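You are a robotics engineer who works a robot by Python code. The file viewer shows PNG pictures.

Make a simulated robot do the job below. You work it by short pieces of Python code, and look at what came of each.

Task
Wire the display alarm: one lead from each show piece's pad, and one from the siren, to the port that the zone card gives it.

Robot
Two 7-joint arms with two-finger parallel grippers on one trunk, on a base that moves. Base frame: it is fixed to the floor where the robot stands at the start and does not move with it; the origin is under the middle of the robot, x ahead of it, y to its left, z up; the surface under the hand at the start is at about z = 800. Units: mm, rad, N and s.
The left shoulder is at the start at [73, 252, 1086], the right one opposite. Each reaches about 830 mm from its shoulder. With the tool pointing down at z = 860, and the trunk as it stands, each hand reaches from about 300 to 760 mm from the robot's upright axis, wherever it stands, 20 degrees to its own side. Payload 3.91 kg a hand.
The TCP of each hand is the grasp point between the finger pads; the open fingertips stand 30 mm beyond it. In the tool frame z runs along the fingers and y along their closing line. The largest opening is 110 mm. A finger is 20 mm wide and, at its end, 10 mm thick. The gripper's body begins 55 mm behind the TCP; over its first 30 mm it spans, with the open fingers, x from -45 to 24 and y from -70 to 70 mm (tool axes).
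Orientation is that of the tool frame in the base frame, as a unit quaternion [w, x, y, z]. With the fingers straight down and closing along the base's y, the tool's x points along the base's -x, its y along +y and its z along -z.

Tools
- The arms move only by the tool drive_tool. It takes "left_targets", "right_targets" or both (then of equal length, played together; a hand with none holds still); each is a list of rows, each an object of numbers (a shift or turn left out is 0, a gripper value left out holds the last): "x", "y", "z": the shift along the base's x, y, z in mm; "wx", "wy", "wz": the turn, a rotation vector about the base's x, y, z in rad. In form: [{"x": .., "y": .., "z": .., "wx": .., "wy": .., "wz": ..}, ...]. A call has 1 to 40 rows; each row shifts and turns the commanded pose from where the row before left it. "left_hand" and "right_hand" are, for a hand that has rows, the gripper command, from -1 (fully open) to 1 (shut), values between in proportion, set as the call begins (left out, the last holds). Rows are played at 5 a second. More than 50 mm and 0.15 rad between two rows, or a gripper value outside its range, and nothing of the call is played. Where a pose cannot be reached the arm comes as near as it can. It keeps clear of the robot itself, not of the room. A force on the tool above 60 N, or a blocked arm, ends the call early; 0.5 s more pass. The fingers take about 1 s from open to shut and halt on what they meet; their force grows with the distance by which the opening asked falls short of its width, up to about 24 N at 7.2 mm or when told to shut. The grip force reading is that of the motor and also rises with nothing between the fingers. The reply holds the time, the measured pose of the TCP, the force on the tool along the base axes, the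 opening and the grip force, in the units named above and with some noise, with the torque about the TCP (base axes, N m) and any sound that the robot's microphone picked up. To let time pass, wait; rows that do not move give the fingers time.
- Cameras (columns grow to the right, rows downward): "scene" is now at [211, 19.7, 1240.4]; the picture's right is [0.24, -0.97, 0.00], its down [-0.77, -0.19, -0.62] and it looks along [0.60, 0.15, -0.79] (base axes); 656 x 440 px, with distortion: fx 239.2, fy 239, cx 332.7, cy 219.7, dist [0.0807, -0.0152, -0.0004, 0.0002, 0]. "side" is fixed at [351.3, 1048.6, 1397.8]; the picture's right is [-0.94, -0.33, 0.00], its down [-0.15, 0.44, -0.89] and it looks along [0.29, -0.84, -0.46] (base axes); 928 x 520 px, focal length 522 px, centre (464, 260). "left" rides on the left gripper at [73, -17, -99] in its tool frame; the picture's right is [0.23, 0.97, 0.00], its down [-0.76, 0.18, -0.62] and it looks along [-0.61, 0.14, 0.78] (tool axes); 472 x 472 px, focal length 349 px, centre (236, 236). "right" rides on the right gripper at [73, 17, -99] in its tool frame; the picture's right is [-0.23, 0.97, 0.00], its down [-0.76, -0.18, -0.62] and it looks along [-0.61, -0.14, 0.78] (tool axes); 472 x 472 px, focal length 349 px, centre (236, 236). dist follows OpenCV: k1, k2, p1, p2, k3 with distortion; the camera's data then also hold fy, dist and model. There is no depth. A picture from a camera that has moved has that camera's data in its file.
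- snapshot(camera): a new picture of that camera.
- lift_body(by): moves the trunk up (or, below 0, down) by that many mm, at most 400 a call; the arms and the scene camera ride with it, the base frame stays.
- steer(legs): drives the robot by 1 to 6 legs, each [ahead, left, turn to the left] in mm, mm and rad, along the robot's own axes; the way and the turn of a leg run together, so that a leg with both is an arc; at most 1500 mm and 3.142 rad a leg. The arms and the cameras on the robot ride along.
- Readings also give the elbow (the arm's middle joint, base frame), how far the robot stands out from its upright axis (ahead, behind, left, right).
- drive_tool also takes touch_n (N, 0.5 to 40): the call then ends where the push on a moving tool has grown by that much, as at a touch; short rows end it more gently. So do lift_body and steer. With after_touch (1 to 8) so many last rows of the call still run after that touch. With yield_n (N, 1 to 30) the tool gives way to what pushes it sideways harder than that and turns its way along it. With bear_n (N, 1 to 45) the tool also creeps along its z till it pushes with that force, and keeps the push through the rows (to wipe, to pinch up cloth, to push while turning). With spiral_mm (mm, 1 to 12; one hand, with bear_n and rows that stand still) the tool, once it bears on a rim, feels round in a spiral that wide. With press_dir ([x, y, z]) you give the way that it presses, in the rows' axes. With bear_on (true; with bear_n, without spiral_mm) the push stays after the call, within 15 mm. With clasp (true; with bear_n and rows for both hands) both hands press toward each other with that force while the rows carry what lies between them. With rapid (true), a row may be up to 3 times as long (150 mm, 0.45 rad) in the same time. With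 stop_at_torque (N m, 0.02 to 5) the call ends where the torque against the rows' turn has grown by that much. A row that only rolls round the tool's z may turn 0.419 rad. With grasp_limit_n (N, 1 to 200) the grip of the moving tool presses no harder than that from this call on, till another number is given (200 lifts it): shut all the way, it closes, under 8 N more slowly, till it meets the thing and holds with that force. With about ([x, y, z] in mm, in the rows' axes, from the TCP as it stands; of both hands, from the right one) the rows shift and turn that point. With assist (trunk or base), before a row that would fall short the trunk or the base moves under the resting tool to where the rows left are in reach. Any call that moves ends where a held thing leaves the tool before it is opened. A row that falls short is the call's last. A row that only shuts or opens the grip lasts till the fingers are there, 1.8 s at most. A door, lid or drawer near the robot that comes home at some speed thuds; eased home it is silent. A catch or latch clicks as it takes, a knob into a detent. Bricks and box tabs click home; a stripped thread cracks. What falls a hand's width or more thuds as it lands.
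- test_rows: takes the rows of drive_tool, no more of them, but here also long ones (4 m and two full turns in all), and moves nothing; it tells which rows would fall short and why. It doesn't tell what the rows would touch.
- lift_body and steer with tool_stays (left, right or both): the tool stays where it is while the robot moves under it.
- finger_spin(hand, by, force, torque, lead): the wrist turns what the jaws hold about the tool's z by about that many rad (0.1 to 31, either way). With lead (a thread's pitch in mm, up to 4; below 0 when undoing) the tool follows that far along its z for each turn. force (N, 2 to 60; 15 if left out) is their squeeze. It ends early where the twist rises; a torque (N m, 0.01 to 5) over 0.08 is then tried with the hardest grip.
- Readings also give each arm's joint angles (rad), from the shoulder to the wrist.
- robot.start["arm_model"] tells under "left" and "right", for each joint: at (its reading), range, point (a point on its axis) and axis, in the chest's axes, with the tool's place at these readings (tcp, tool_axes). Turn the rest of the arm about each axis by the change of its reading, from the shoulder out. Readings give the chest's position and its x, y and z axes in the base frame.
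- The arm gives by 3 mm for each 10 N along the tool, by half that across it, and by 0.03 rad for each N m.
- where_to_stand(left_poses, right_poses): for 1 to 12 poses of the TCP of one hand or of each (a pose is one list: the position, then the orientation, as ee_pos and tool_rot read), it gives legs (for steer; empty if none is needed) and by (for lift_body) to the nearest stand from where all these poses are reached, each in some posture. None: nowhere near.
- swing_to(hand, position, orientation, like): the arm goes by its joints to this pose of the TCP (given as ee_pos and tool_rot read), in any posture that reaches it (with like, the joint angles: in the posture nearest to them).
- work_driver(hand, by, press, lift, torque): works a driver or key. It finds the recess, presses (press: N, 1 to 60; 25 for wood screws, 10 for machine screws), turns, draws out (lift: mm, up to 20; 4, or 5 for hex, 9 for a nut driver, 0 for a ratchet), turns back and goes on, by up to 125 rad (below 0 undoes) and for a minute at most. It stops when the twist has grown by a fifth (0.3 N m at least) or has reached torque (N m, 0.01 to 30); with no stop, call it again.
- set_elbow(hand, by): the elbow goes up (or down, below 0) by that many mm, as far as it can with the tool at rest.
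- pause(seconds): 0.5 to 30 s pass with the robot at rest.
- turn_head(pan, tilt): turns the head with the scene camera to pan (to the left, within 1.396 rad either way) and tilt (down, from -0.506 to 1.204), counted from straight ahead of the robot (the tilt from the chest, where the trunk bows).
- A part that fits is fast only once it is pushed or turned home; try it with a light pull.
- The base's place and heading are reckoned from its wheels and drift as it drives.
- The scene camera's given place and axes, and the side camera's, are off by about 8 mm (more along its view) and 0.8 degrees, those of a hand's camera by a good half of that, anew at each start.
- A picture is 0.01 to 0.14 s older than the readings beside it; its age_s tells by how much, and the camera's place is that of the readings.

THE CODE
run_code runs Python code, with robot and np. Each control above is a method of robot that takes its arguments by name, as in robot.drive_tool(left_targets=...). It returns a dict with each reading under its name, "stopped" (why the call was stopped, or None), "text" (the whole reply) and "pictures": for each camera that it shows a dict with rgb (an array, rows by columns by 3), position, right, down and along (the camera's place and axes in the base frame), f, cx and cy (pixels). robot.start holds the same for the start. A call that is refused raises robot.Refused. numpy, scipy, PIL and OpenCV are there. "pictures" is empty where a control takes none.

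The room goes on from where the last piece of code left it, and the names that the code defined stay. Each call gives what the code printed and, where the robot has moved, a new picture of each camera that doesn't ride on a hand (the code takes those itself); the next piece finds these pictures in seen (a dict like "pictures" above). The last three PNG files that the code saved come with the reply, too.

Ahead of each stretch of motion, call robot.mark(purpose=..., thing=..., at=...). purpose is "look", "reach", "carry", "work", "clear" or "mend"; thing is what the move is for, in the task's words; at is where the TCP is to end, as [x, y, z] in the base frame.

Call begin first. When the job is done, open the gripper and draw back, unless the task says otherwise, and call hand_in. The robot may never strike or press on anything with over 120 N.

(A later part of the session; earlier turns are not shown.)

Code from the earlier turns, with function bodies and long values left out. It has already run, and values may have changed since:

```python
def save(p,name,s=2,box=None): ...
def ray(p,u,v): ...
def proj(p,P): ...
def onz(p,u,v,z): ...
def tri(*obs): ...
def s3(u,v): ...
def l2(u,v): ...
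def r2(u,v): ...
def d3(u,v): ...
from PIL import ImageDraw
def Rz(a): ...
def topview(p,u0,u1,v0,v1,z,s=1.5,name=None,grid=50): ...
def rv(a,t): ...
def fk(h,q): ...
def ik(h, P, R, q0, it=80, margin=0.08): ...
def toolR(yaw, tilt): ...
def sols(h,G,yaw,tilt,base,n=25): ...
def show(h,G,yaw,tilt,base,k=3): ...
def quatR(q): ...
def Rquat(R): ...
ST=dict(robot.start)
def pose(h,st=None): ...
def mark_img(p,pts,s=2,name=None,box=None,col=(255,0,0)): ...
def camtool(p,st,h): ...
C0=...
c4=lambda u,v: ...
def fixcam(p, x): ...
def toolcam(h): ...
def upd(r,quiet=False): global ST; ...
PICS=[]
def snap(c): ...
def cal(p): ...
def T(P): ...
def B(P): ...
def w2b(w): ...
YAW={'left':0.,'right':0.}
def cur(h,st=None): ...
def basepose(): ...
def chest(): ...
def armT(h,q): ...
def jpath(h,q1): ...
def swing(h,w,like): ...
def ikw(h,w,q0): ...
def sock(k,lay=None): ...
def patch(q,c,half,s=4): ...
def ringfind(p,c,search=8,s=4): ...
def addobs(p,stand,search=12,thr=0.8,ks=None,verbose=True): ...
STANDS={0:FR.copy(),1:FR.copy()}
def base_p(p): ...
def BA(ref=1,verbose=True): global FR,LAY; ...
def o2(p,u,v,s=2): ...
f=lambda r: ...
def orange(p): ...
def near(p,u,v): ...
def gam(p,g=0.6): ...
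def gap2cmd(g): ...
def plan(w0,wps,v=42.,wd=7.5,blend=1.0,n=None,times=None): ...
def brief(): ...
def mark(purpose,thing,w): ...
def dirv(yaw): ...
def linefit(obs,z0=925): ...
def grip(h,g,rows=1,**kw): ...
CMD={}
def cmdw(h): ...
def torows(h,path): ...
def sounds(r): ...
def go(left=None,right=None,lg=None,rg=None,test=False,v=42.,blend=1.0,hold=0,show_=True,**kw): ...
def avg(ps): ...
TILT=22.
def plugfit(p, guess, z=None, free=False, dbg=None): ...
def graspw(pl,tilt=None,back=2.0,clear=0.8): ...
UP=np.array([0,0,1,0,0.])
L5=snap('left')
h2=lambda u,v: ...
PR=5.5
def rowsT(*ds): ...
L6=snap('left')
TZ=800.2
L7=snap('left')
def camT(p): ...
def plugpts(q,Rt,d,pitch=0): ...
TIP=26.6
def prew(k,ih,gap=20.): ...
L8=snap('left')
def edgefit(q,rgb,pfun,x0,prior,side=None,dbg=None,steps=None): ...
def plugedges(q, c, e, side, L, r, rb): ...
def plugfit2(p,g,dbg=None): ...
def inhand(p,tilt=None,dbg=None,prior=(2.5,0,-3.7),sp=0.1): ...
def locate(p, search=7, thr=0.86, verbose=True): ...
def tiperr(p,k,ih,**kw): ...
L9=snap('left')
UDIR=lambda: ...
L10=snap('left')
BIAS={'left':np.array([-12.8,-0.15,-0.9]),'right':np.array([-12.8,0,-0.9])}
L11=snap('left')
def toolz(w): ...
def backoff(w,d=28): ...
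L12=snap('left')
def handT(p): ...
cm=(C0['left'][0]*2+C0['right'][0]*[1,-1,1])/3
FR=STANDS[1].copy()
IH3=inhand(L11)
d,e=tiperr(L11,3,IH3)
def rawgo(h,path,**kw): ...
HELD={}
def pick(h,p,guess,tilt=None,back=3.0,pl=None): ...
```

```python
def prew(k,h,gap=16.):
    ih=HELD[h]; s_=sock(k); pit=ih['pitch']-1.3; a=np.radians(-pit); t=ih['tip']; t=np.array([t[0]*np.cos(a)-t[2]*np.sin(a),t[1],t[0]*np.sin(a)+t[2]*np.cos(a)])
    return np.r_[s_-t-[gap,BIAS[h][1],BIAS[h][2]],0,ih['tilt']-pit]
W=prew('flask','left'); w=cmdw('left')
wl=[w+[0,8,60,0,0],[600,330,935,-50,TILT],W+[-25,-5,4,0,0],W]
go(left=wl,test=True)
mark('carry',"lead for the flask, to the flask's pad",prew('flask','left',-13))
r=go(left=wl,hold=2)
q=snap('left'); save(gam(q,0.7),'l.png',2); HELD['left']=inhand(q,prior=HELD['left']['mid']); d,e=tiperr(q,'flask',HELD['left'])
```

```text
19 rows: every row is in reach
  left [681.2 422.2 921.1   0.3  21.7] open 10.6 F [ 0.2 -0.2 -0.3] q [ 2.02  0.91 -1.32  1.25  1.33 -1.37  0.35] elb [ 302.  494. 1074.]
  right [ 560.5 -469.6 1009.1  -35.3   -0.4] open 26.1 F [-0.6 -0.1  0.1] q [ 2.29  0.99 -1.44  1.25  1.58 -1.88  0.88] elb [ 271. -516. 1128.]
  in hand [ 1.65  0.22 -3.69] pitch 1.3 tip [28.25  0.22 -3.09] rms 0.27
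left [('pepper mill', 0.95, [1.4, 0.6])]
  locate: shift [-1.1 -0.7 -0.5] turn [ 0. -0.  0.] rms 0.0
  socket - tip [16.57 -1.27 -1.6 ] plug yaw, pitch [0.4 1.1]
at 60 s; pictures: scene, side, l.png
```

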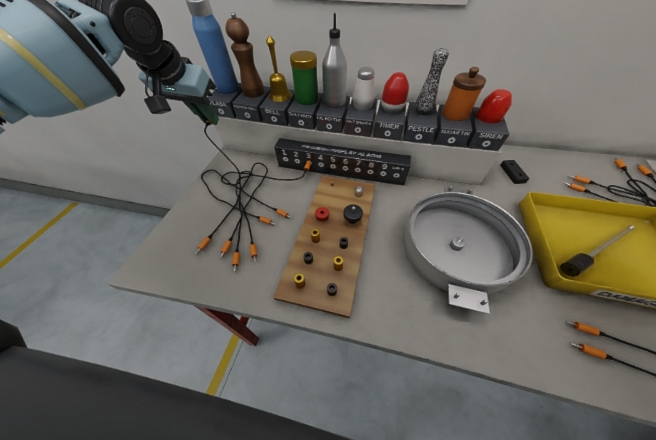

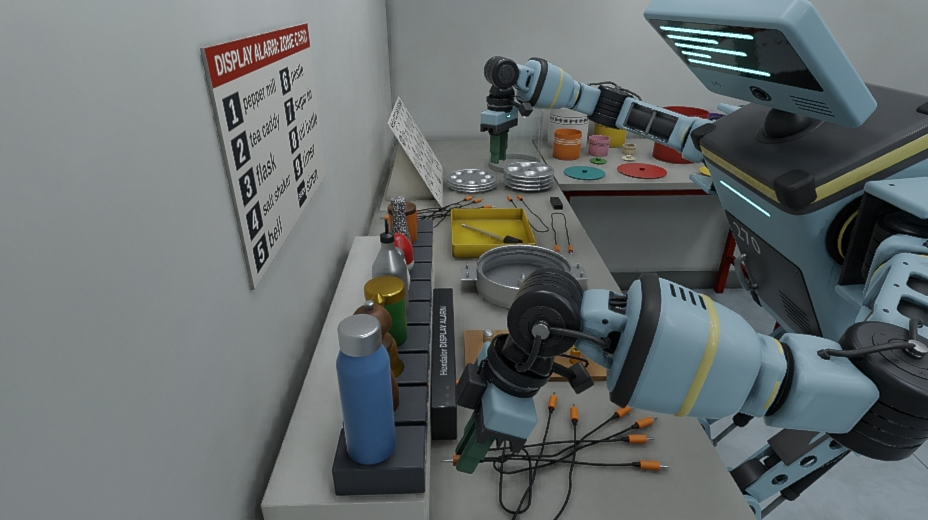

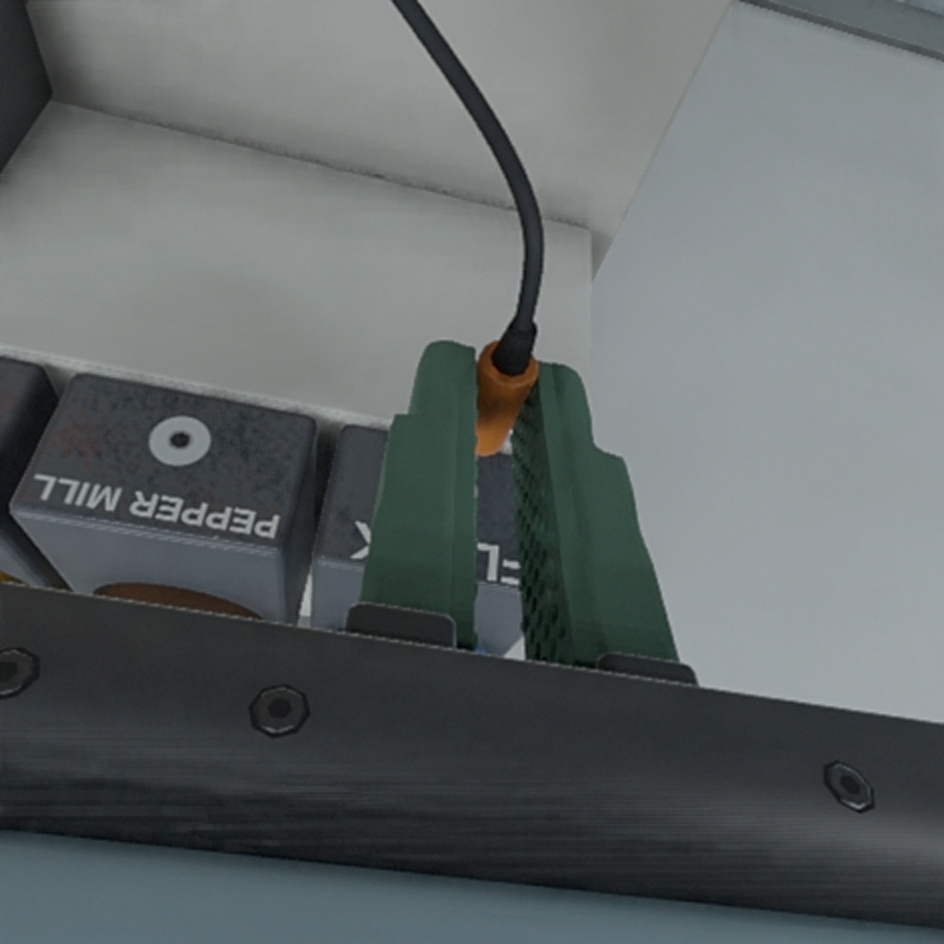

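```python
def insert(h,k,d,name):
    w0=cmdw(h); m0=cur(h); dd=d-BIAS[h]; seat=w0+np.r_[dd,0,0]; U=np.array([1,0,0,0,0.])
    mark('work',name,seat)
    a=seat-18*U; n=max(1,int(np.ceil(np.linalg.norm((a-w0)[:3])/5)))
    path=[w0+(a-w0)*(i+1)/n for i in range(n)]+[seat+s*U for s in(-15.5,-13.5,-11.5,-9,-6,-3,-0.5,1.5,3.5,5.5,7)]
    r=rawgo(h,path,touch_n=15); dep=(cur(h)-m0)[0]-dd[0]
    print('  short of seat by',round(-dep,1),'F',np.array(ST[h+'_ft_force'])@Rz(FR[2]),'t',ST['t'])
    q=snap(h); ih=inhand(q,HELD[h]['tilt'],prior=HELD[h]['mid']); d2,e=tiperr(q,k,ih,verbose=False)
    return seat,d2,q
def tug(h,k,seat):
    w=cmdw(h); F=(np.array(ST[h+'_ft_force'])@Rz(FR[2]))[0]
    w1=w.copy(); w1[0]-=1.2+(max(0,-F)/2.9 if -F>1.2 else 0); w1[3:]=seat[3:]
    r=rawgo(h,[w1,w1,w1]); print('  tug F',np.array(ST[h+'_ft_force'])@Rz(FR[2]))
    q=snap(h); ih=inhand(q,HELD[h]['tilt'],prior=HELD[h]['mid']); d2,e=tiperr(q,k,ih,verbose=False); return d2,q
seat,d2,q=insert('left','flask',d,"lead for the flask, into the flask's pad"); save(gam(q,0.7),'l.png',2)
```

```text
STOPPED: stopped in row 14 (left hand): the force on the tool changed by as much as was asked; the commanded pose now lies on the row's line, as far along as the tool got
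  > heard: snap
  short of seat by 0.1 F [-4.4 -0.1  2.5] t 63.2
  in hand [ 1.63  0.25 -3.67] pitch 1.5 tip [28.22  0.25 -2.97] rms 0.18
  socket - tip [-14.3   -0.03  -0.28] plug yaw, pitch [0.3 0.8]
at 63 s; pictures: scene, side, l.png
```

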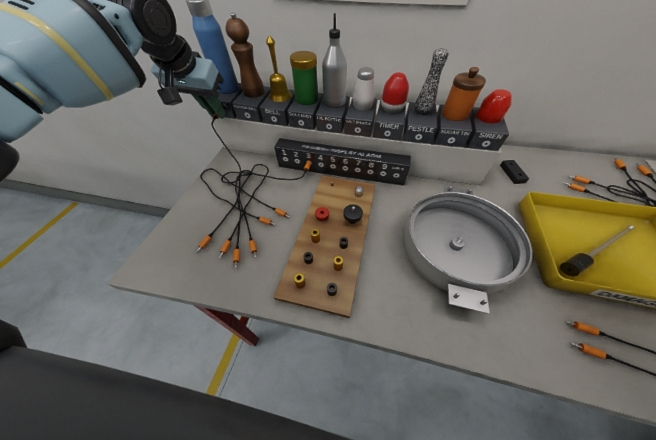

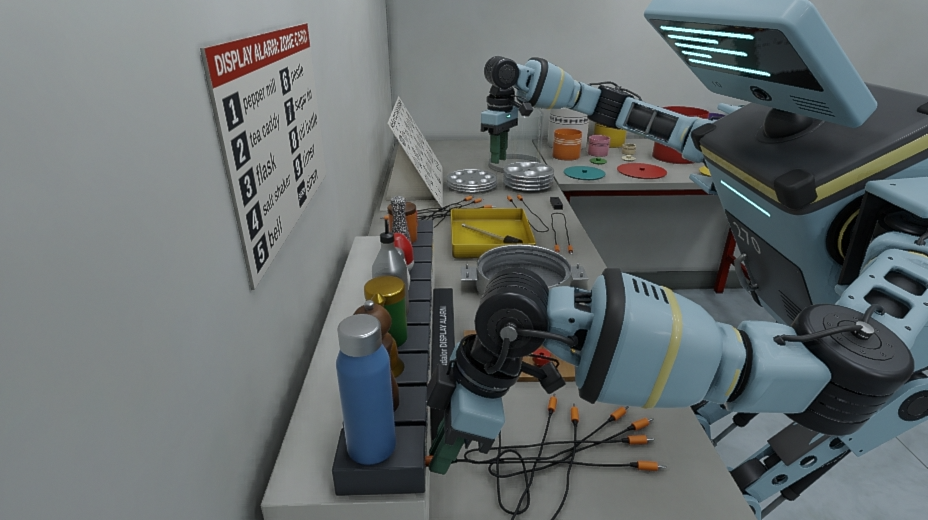

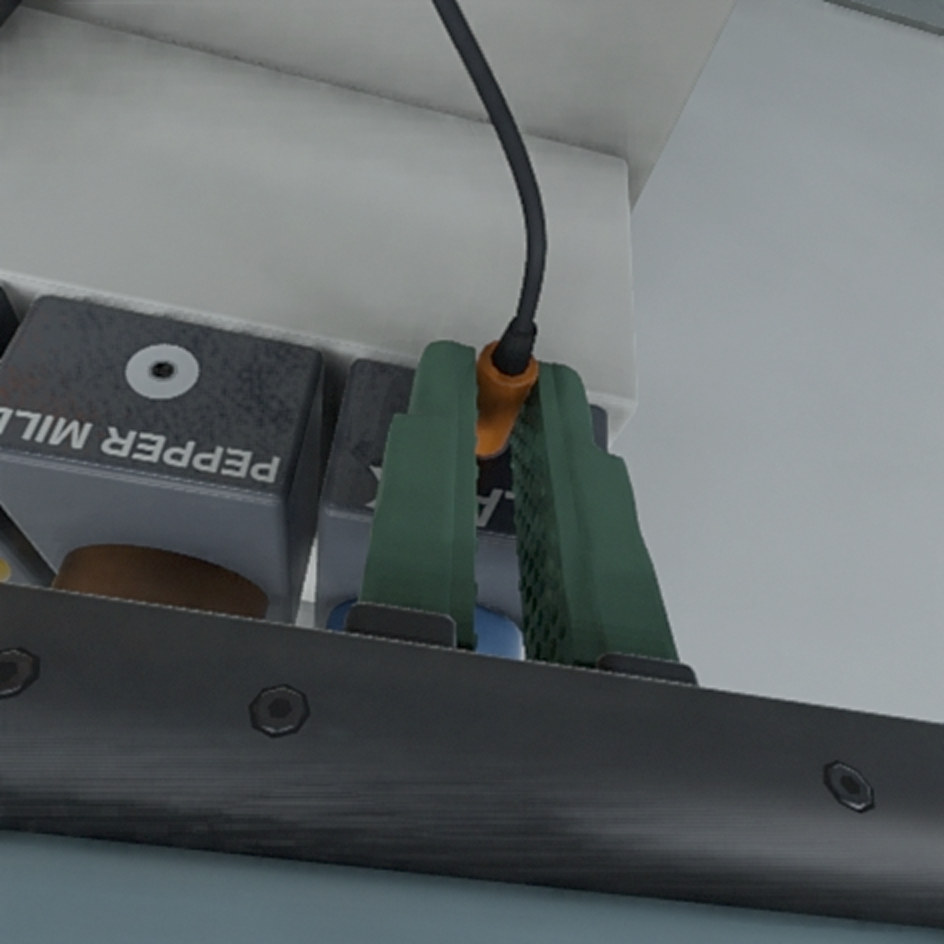

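```python
d2,q=tug('left','flask',seat)
Sx=snap('scene'); topview(cal(Sx),340,720,130,480,804,3,'t1.png')
Dx=snap('side'); save(gam(Dx,0.8),'d.png',5,(430,380,690,520))
```

```text
tug F [ 3.3  1.4 -1.9]
  in hand [ 1.64  0.25 -3.67] pitch 1.4 tip [28.23  0.25 -3.02] rms 0.16
  socket - tip [-14.08  -0.08  -0.68] plug yaw, pitch [0.2 2.2]
at 64 s; pictures: scene, side, t1.png, d.png
```

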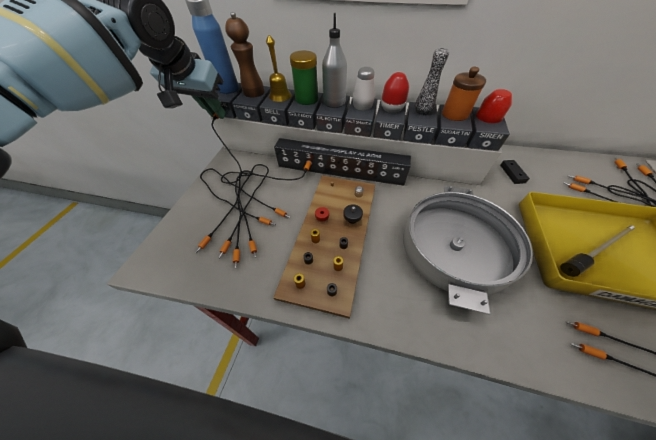

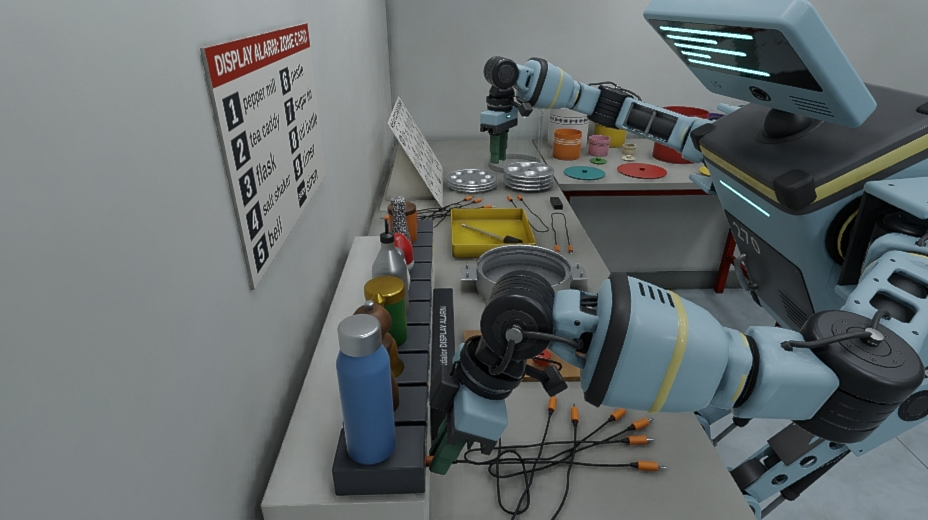

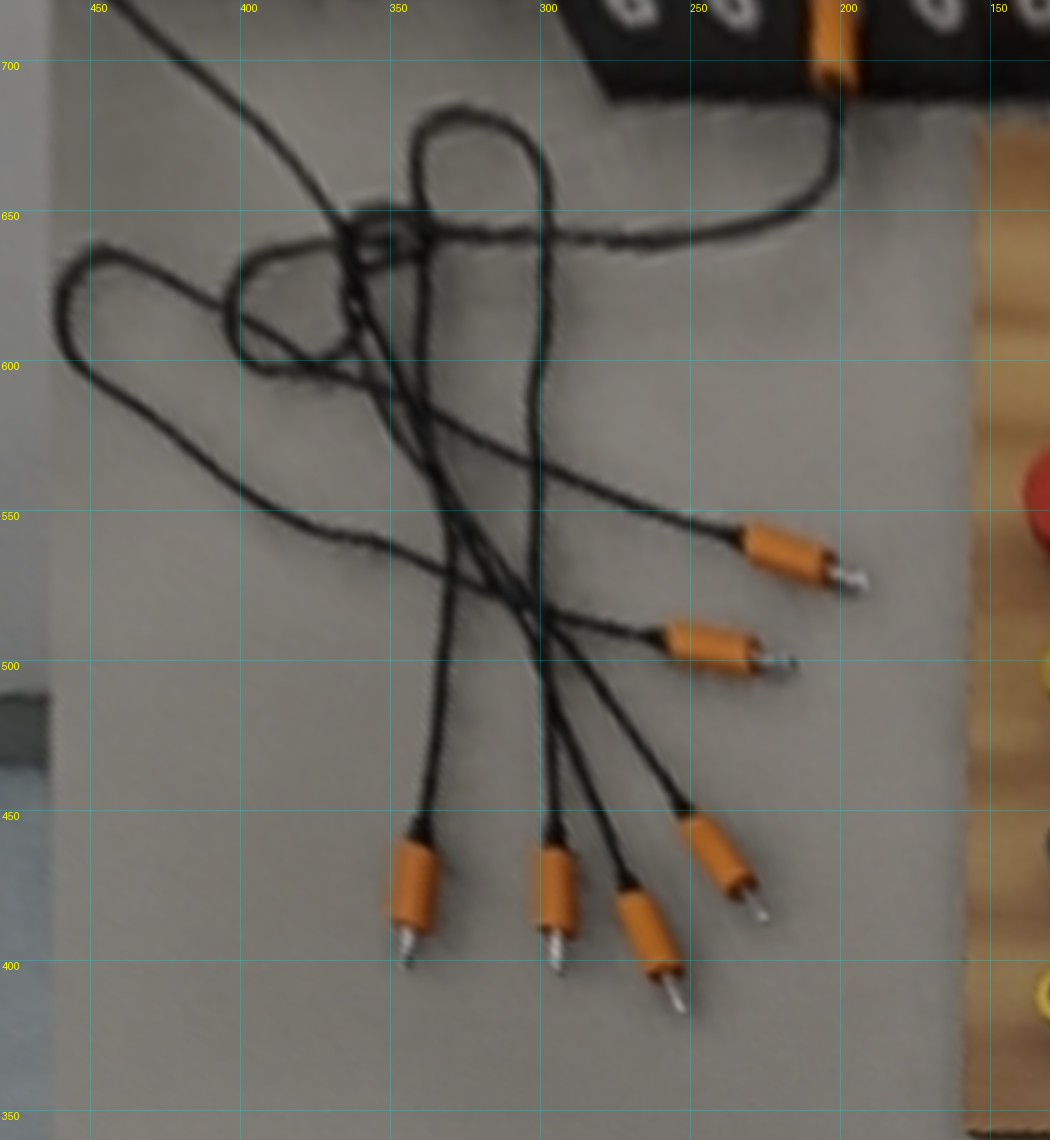

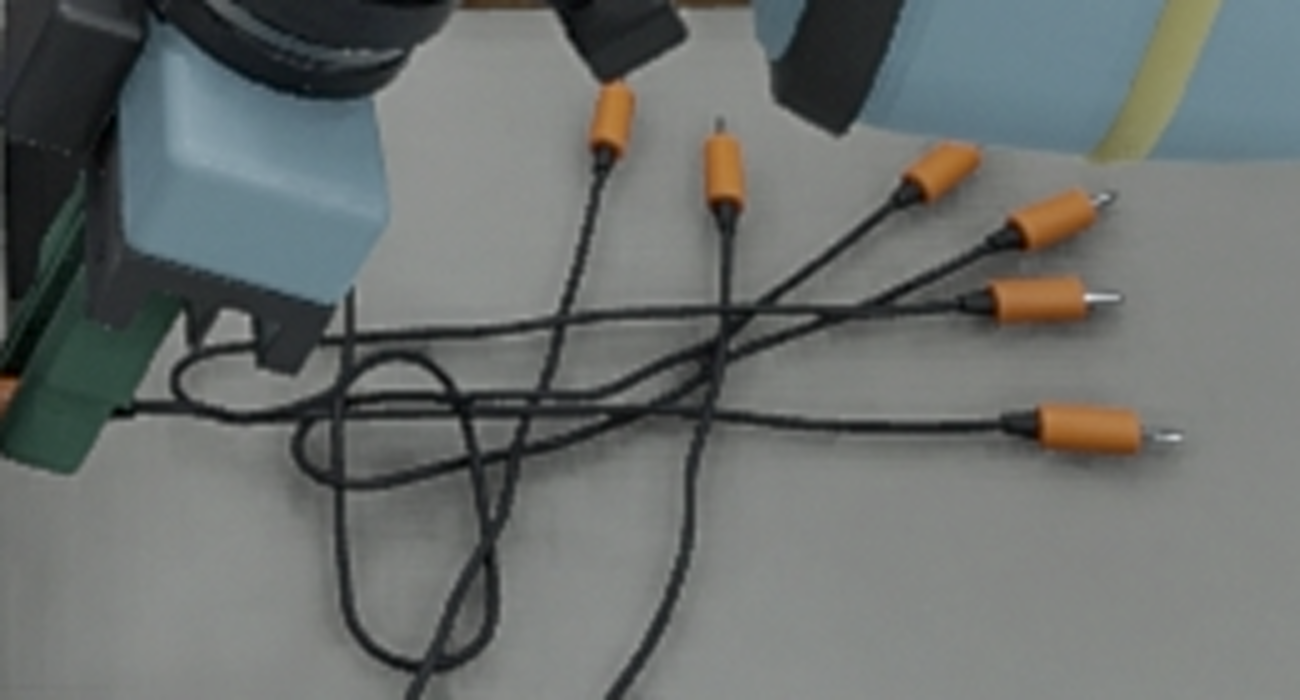

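```python
w=cmdw('left'); G=graspw((423,295,-180),clear=0,back=3)
wl=[backoff(w,35),[600,390,960,-45,TILT],[470,320,900,-150,TILT],G+32*UP]
go(left=wl,test=True)
mark('clear','lead for the flask',backoff(w)); grip('left',19)
mark('reach','lead for the bell',G)
r=go(left=wl,hold=1)
q=snap('left'); save(gam(q,0.7),'l.png',2); pl=plugfit2(q,(423,295,-180))
```

```text
27 rows: every row is in reach
  left open 18.6 grip 0.0 F [ 0.8  1.4 -0.5] t 65.1
  left [ 427.4  294.5  839.4 -180.1   22.6] open 18.6 F [0.8 0.7 0.5] q [ 1.78  0.96 -1.31  1.83  1.7  -1.87 -2.24] elb [ 286.  504. 1032.]
  right [ 560.5 -469.6 1009.1  -35.3   -0.4] open 26.1 F [-0.2  0.5  0.9] q [ 2.29  0.99 -1.44  1.25  1.58 -1.88  0.88] elb [ 271. -516. 1128.]
  plug [ 419.53  292.81 -178.83    5.72   24.25] rms 0.53
  edge fit [ 419.81  292.82 -178.97] 0.28
at 71 s; pictures: scene, side, l.png
```

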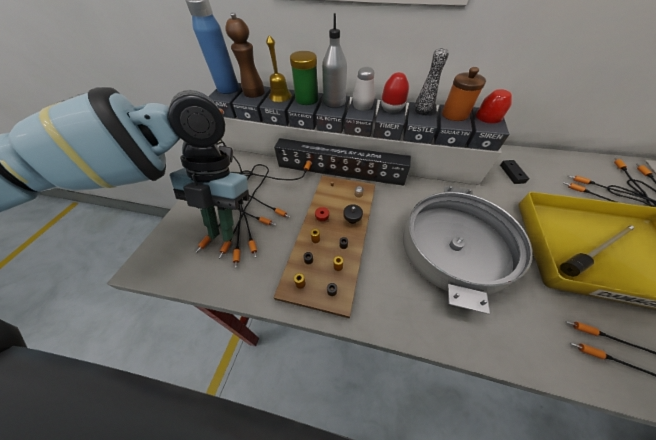

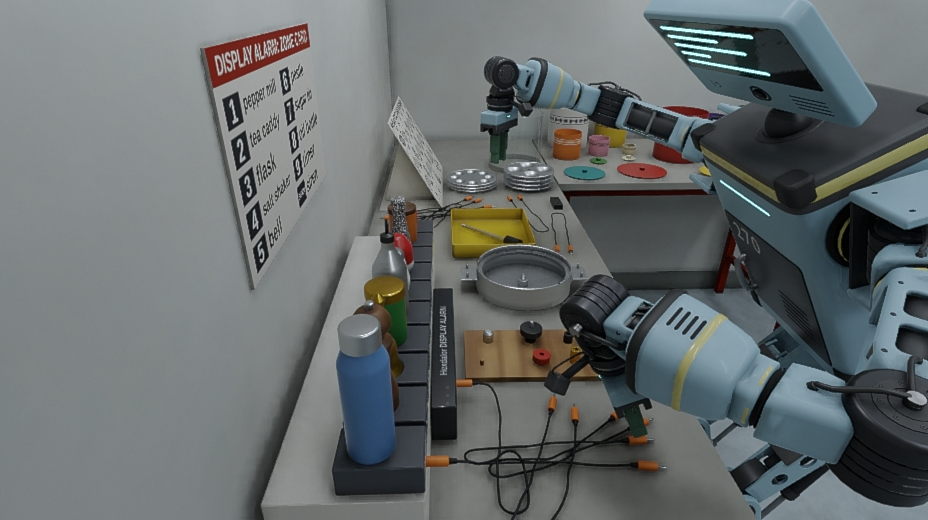

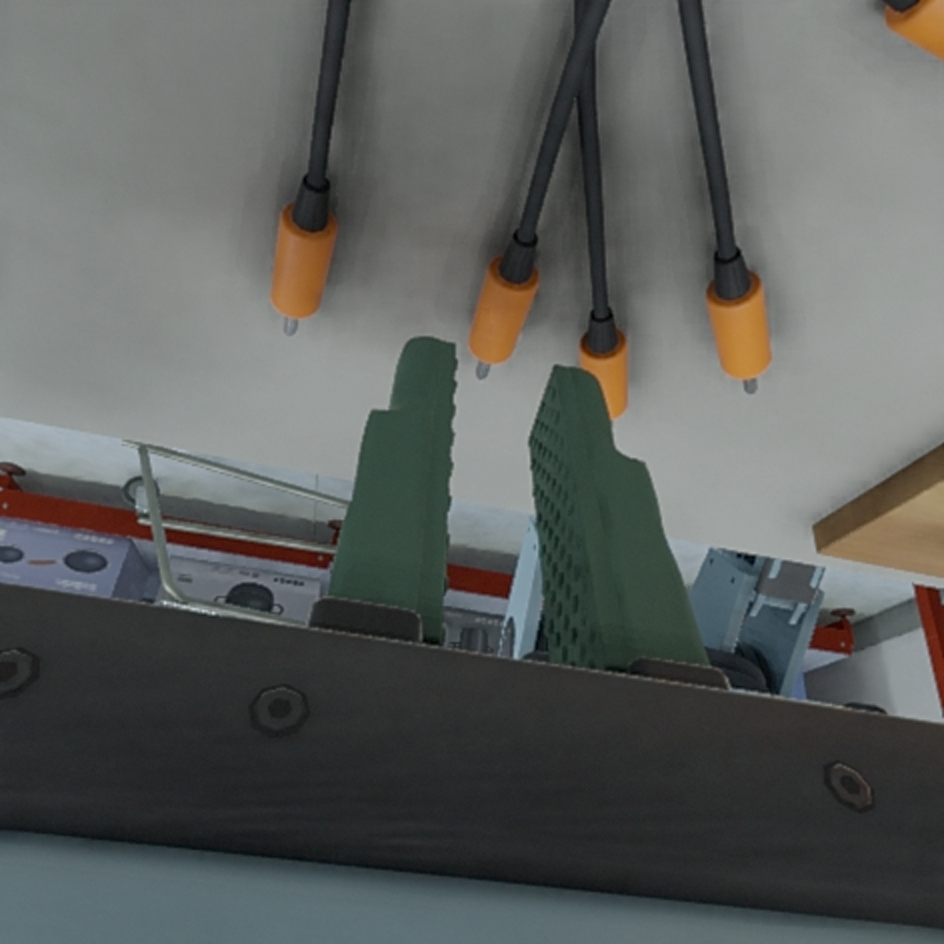

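```python
def foot(p,pl,opening,back=3.,tilt=None,name='f.png',half=45):
    G=graspw(pl,tilt,back,0); R=toolR(G[3],G[4]); q=cal(p); z=TZ+3; s=6
    I=topview(gam(q,0.7),pl[0]-half,pl[0]+half,pl[1]-half,pl[1]+half,z,s,grid=10); d=ImageDraw.Draw(I)
    for sg in(-1,1):
        c=[G[:3]+R@np.array([x,sg*(opening/2+y),6]) for x,y in((10,0),(10,10),(-10,10),(-10,0))]
        d.polygon([((pl[1]+half-a[1])*s,(pl[0]+half-a[0])*s) for a in c],outline=(0,255,0))
    I.save(name)
foot(q,pl,18.6)
```

```text
at 71 s; pictures: f.png
```

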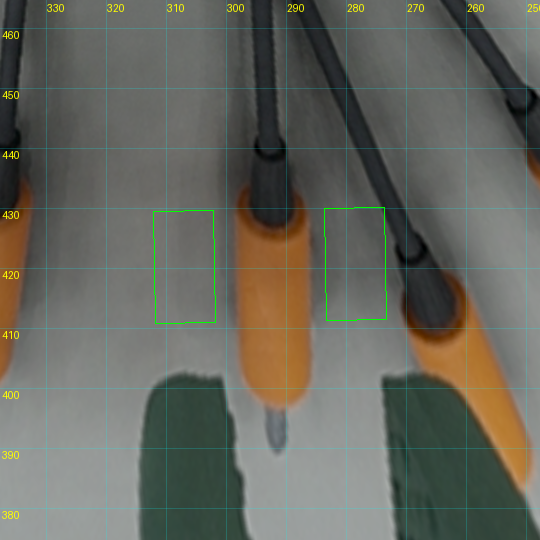

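```python
q2=pick('left',q,None,pl=pl+[0,1.2,0],back=3.5)
if q2 is not None:
    W=prew(5,'left'); w=cmdw('left')
    wl=[w+[8,-3,50,0,0],[470,250,895,-135,TILT],[550,175,895,-60,TILT],W+[-22,3,18,0,0],W]
    go(left=wl,test=True)
    mark('carry',"lead for the bell, to port 5",prew(5,'left',-13))
    r=go(left=wl,hold=2)
    q=snap('left'); save(gam(q,0.7),'l.png',2); HELD['left']=inhand(q,prior=HELD['left']['mid']); d,e=tiperr(q,5,HELD['left'])
```

```text
STOPPED: stopped in row 5 (left hand): the force on the tool changed by as much as was asked; the commanded pose now lies on the row's line, as far along as the tool got
  touch at [ 424.7  296.3  809.7 -178.8   22.7] planned [ 422.3  295.4  809.5 -179.    22. ]
  left open 10.7 grip 24.2 F [ 0.3 -0.4 -0.6] t 73.9
  in hand [ 3.18  0.25 -3.69] pitch -0.5 tip [29.78  0.25 -3.91] rms 0.36
28 rows: every row is in reach
  left [641.7 124.1 835.    0.1  24.3] open 10.7 F [ 0.1  0.4 -0.2] q [ 1.87  0.49 -1.41  1.57  0.99 -1.42  1.08] elb [ 379.  379. 1021.]
  right [ 560.5 -469.6 1009.1  -35.3   -0.4] open 26.1 F [ 0.4 -0.3  0. ] q [ 2.29  0.99 -1.44  1.25  1.58 -1.88  0.88] elb [ 271. -516. 1128.]
  in hand [ 3.24  0.31 -3.69] pitch 0.4 tip [29.84  0.31 -3.51] rms 0.23
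left [(1, 0.96, [-0.8, 0.3]), (2, 0.96, [-0.6, 0.3]), (6, 0.96, [0.1, 0.3]), (7, 0.96, [0.4, 0.4]), (8, 0.95, [0.4, 0.4])]
  locate: shift [ 0.  -0.3 -0.9] turn [-0.  0.  0.] rms 0.07
  socket - tip [15.55  1.01 -1.55] plug yaw, pitch [0.1 2.9]
at 80 s; pictures: scene, side, ih.png, l.png
```

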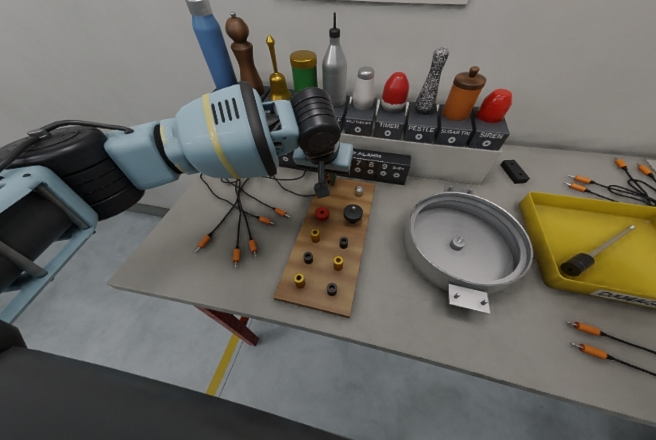

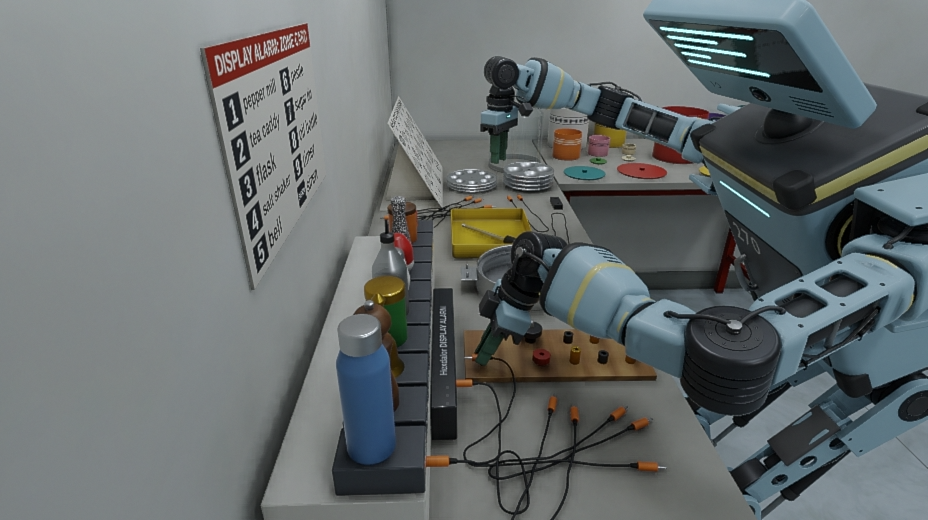

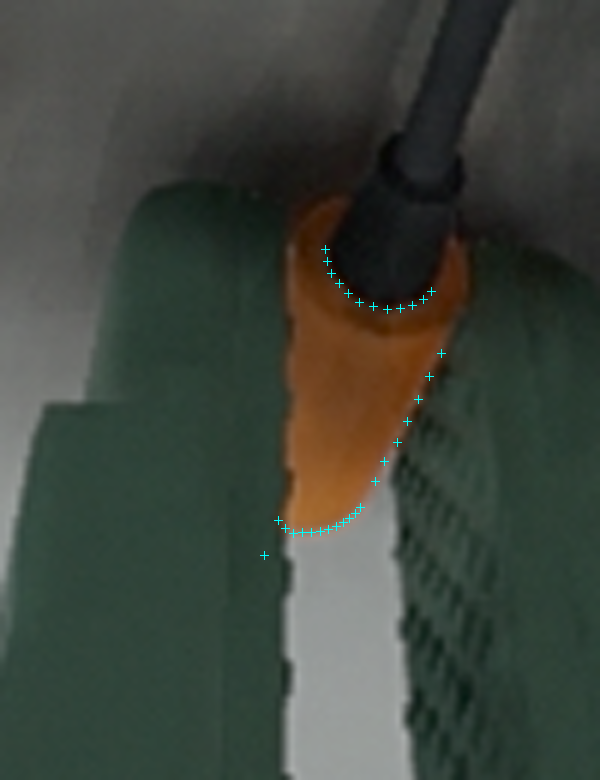

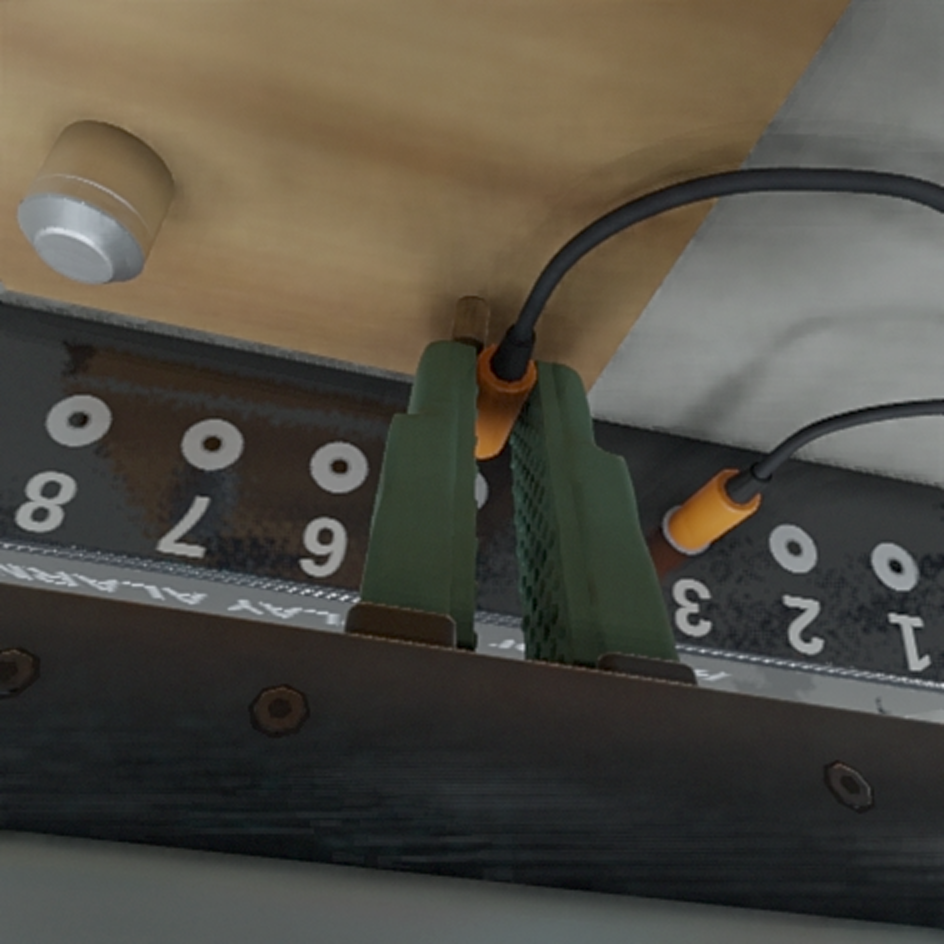

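```python
def insert(h,k,d,e,name):
    w0=cmdw(h); m0=cur(h); dp=np.degrees(np.arcsin(e[2]))-1.0; dy=np.degrees(np.arctan2(e[1],e[0]))
    dp=0 if abs(dp)<0.8 else dp; dy=0 if abs(dy)<0.6 else dy; Lp=HELD[h]['tip'][0]
    dd=d-BIAS[h]+[0,Lp*np.radians(dy),Lp*np.radians(dp)]; seat=w0+np.r_[dd,-dy,-dp]; U=np.array([1,0,0,0,0.])
    mark('work',name,seat)
    a=seat-18*U; n=max(1,int(np.ceil(np.linalg.norm((a-w0)[:3])/5)))
    path=[w0+(a-w0)*(i+1)/n for i in range(n)]+[seat+s*U for s in(-15.5,-13.5,-11.5,-9,-6,-3,-0.5,1.5,3.5,5.5,7)]
    r=rawgo(h,path,touch_n=15); dep=(cur(h)-m0)[0]-dd[0]; snapped='snap' in r['text'].split('heard')[-1] and 'heard' in r['text']
    print('  short of seat by',round(-dep,1),'F',np.array(ST[h+'_ft_force'])@Rz(FR[2]),'t',ST['t'])
    q=snap(h); ih=inhand(q,HELD[h]['tilt'],prior=HELD[h]['mid']); d2,e=tiperr(q,k,ih,verbose=False)
    CMD[h]=np.r_[handT(q)[:3],seat[3:]] if h not in CMD else CMD[h]
    return seat,d2,q,(snapped and d2[0]<BIAS[h][0]+1.5)
def tug(h,k,seat):
    w=cmdw(h); F=(np.array(ST[h+'_ft_force'])@Rz(FR[2]))[0]
    w1=w.copy(); w1[0]-=0.9+max(0,-F)/3.2
    r=rawgo(h,[w1,w1,w1]); F=np.array(ST[h+'_ft_force'])@Rz(FR[2]); print('  tug F',F)
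    q=snap(h); ih=inhand(q,HELD[h]['tilt'],prior=HELD[h]['mid']); d2,e=tiperr(q,k,ih,verbose=False); return d2,q
def plugin(h,k,d,e,name):
    seat,d2,q,ok=insert(h,k,d,e,name)
    if ok: d2,q=tug(h,k,seat); ok=d2[0]<BIAS[h][0]+1.5
    print('SEATED' if ok else 'NOT SEATED',k); save(gam(q,0.7),'seat.png',3,(120,130,370,310)); return ok
ok=plugin('left',5,d,e,'lead for the bell, into port 5')
Sx=snap('scene'); topview(cal(Sx),340,720,130,480,804,2.5,'t1.png')
```

```text
STOPPED: stopped in row 14 (left hand): the force on the tool changed by as much as was asked; the commanded pose now lies on the row's line, as far along as the tool got
  > heard: snap
  short of seat by 0.9 F [-4.4  0.5  1.4] t 83.3
  in hand [ 2.97  0.24 -3.68] pitch 0.1 tip [29.57  0.24 -3.64] rms 0.29
  socket - tip [-12.92  -0.37  -1.05] plug yaw, pitch [-0.3  0.3]
  tug F [ 3.7 -1.7 -2.3]
  in hand [ 2.96  0.22 -3.68] pitch 0.2 tip [29.56  0.22 -3.59] rms 0.33
  socket - tip [-12.93  -0.36  -1.11] plug yaw, pitch [-0.4  1.1]
SEATED 5
at 84 s; pictures: scene, side, seat.png, t1.png
```

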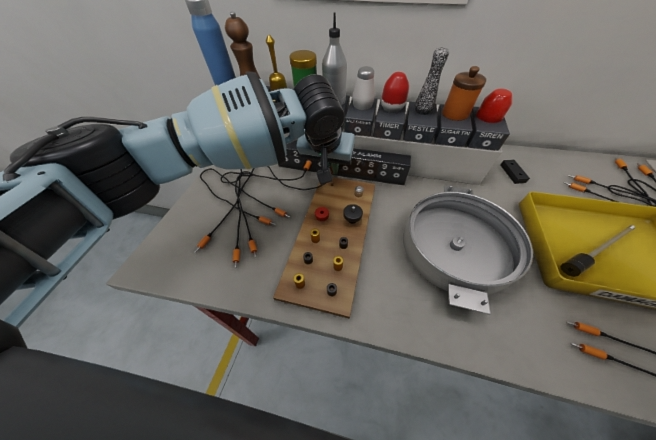

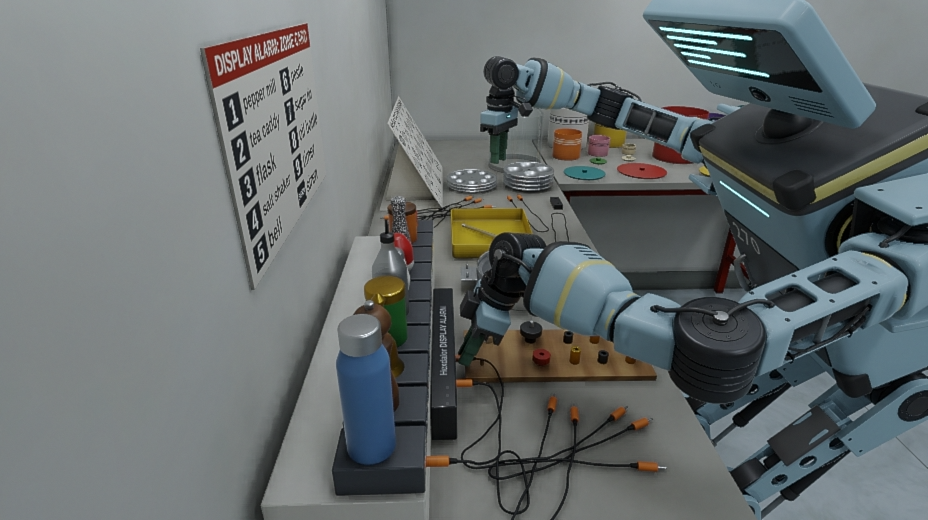

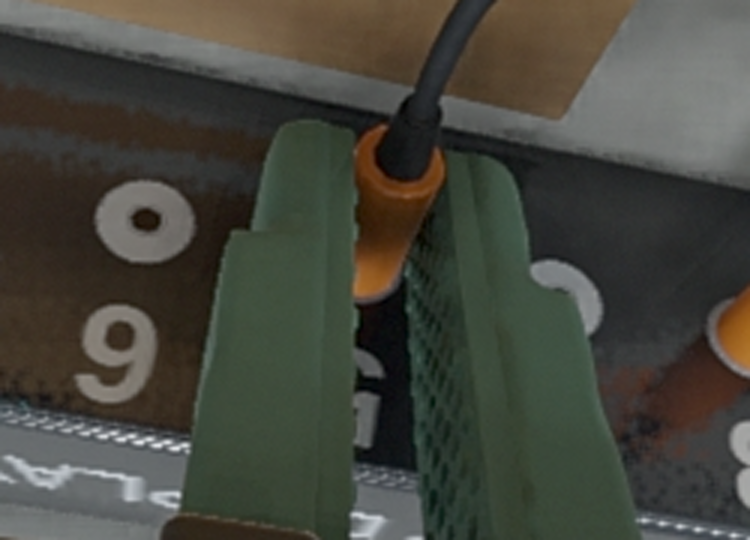

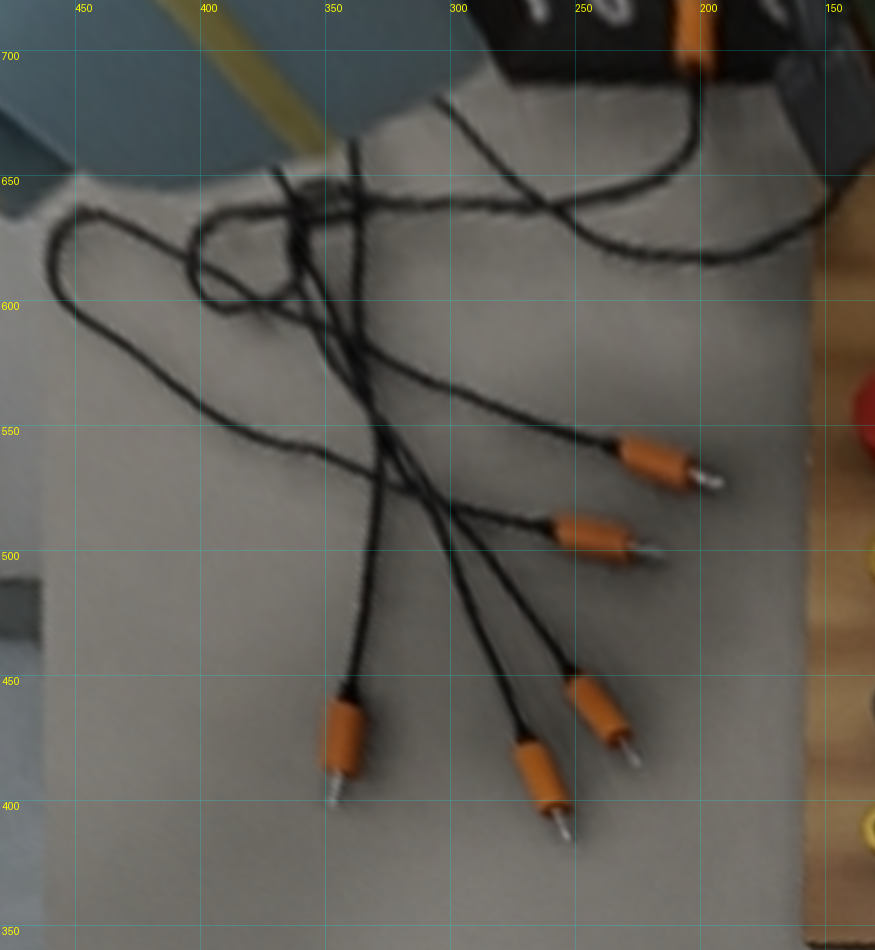

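```python
def prew(k,h,gap=16.):
    ih=HELD[h]; s_=sock(k); t=ih['mid']+[TIP,0,0.55]
    return np.r_[s_-t-[gap,BIAS[h][1],BIAS[h][2]],0,ih.get('ptilt',ih['tilt'])]
def pick(h,p,guess,tilt=None,back=3.5,pl=None):
    t=TILT if tilt is None else tilt
    if pl is None: pl=plugfit2(p,guess)
    w0=cmdw(h); G=graspw(pl,t,back,0); off=w0-handT(p); off[2:]=0; G=G+np.clip(off,-1.5,1.5); G[3]+=360*round((w0[3]-G[3])/360)
    go(**{h:[G+max(9,(w0[2]-G[2])*0.45)*UP,G+7*UP]},v=22,blend=0.5,show_=False)
    r=rawgo(h,[G+z*UP for z in(4,1.8,0,-1.5,-3,-4)],touch_n=3.5)
    c=cur(h); print('  touch at',c,'planned',G)
    if abs(c[2]-G[2])>2.2 or not r.get('stopped'): print('  ODD HEIGHT, not closing'); return None
    grip(h,0); q=snap(h); ht=handT(q); CMD[h]=np.r_[G[:2],ht[2],G[3:]]
    if not 9.5<ST[h+'_opening']<12: print('  ODD WIDTH'); return None
    HELD[h]=inhand(q,t,dbg='ih.png',prior=(back,0.2 if h=='left' else 0,PR-(10*np.sin(np.radians(t))+6*np.cos(np.radians(t)))+0.1)); HELD[h]['ptilt']=ht[4]; return q
def measure(h,k,name='l.png'):
    q=snap(h); save(gam(q,0.7),name,2); pt=HELD[h].get('ptilt'); HELD[h]=inhand(q,HELD[h]['tilt'],prior=HELD[h]['mid']); HELD[h]['ptilt']=pt
    return tiperr(q,k,HELD[h])
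def upd(r,quiet=False):
    global ST
    ST={**ST,**{k:v for k,v in r.items() if k!='pictures'}}
    if r.get('stopped'): print('  stop:',r['stopped'][:110])
    return r
w=cmdw('left'); g=(534,216,-112); G=graspw(g,clear=0,back=3)
wl=[backoff(w,35),[590,175,880,-60,TILT],G+32*UP]
mark('clear','lead for the bell',backoff(w)); grip('left',19)
mark('reach','lead for the pepper mill',G)
r=go(left=wl,hold=1)
q=snap('left'); save(gam(q,0.7),'l.png',2); pl=plugfit2(q,g); foot(q,pl,19)
```

```text
left open 18.9 grip 0.1 F [ 0.5  0.5 -0.2] t 84.6
  left [ 535.7  219.2  841.8 -112.1   22.9] open 18.9 F [ 0.4 -0.3  0.1] q [ 1.8   0.83 -1.27  1.57  1.74 -1.51 -1.24] elb [ 314.  476. 1022.]
  right [ 560.6 -469.6 1008.9  -35.3   -0.4] open 26.1 F [ 0.2  0.2 -0.4] q [ 2.29  0.99 -1.44  1.25  1.58 -1.88  0.88] elb [ 271. -516. 1128.]
  plug [ 530.84  213.27 -108.96    5.78   24.55] rms 0.53
  edge fit [ 531.02  213.62 -109.38] 0.45
at 89 s; pictures: scene, side, l.png, f.png
```

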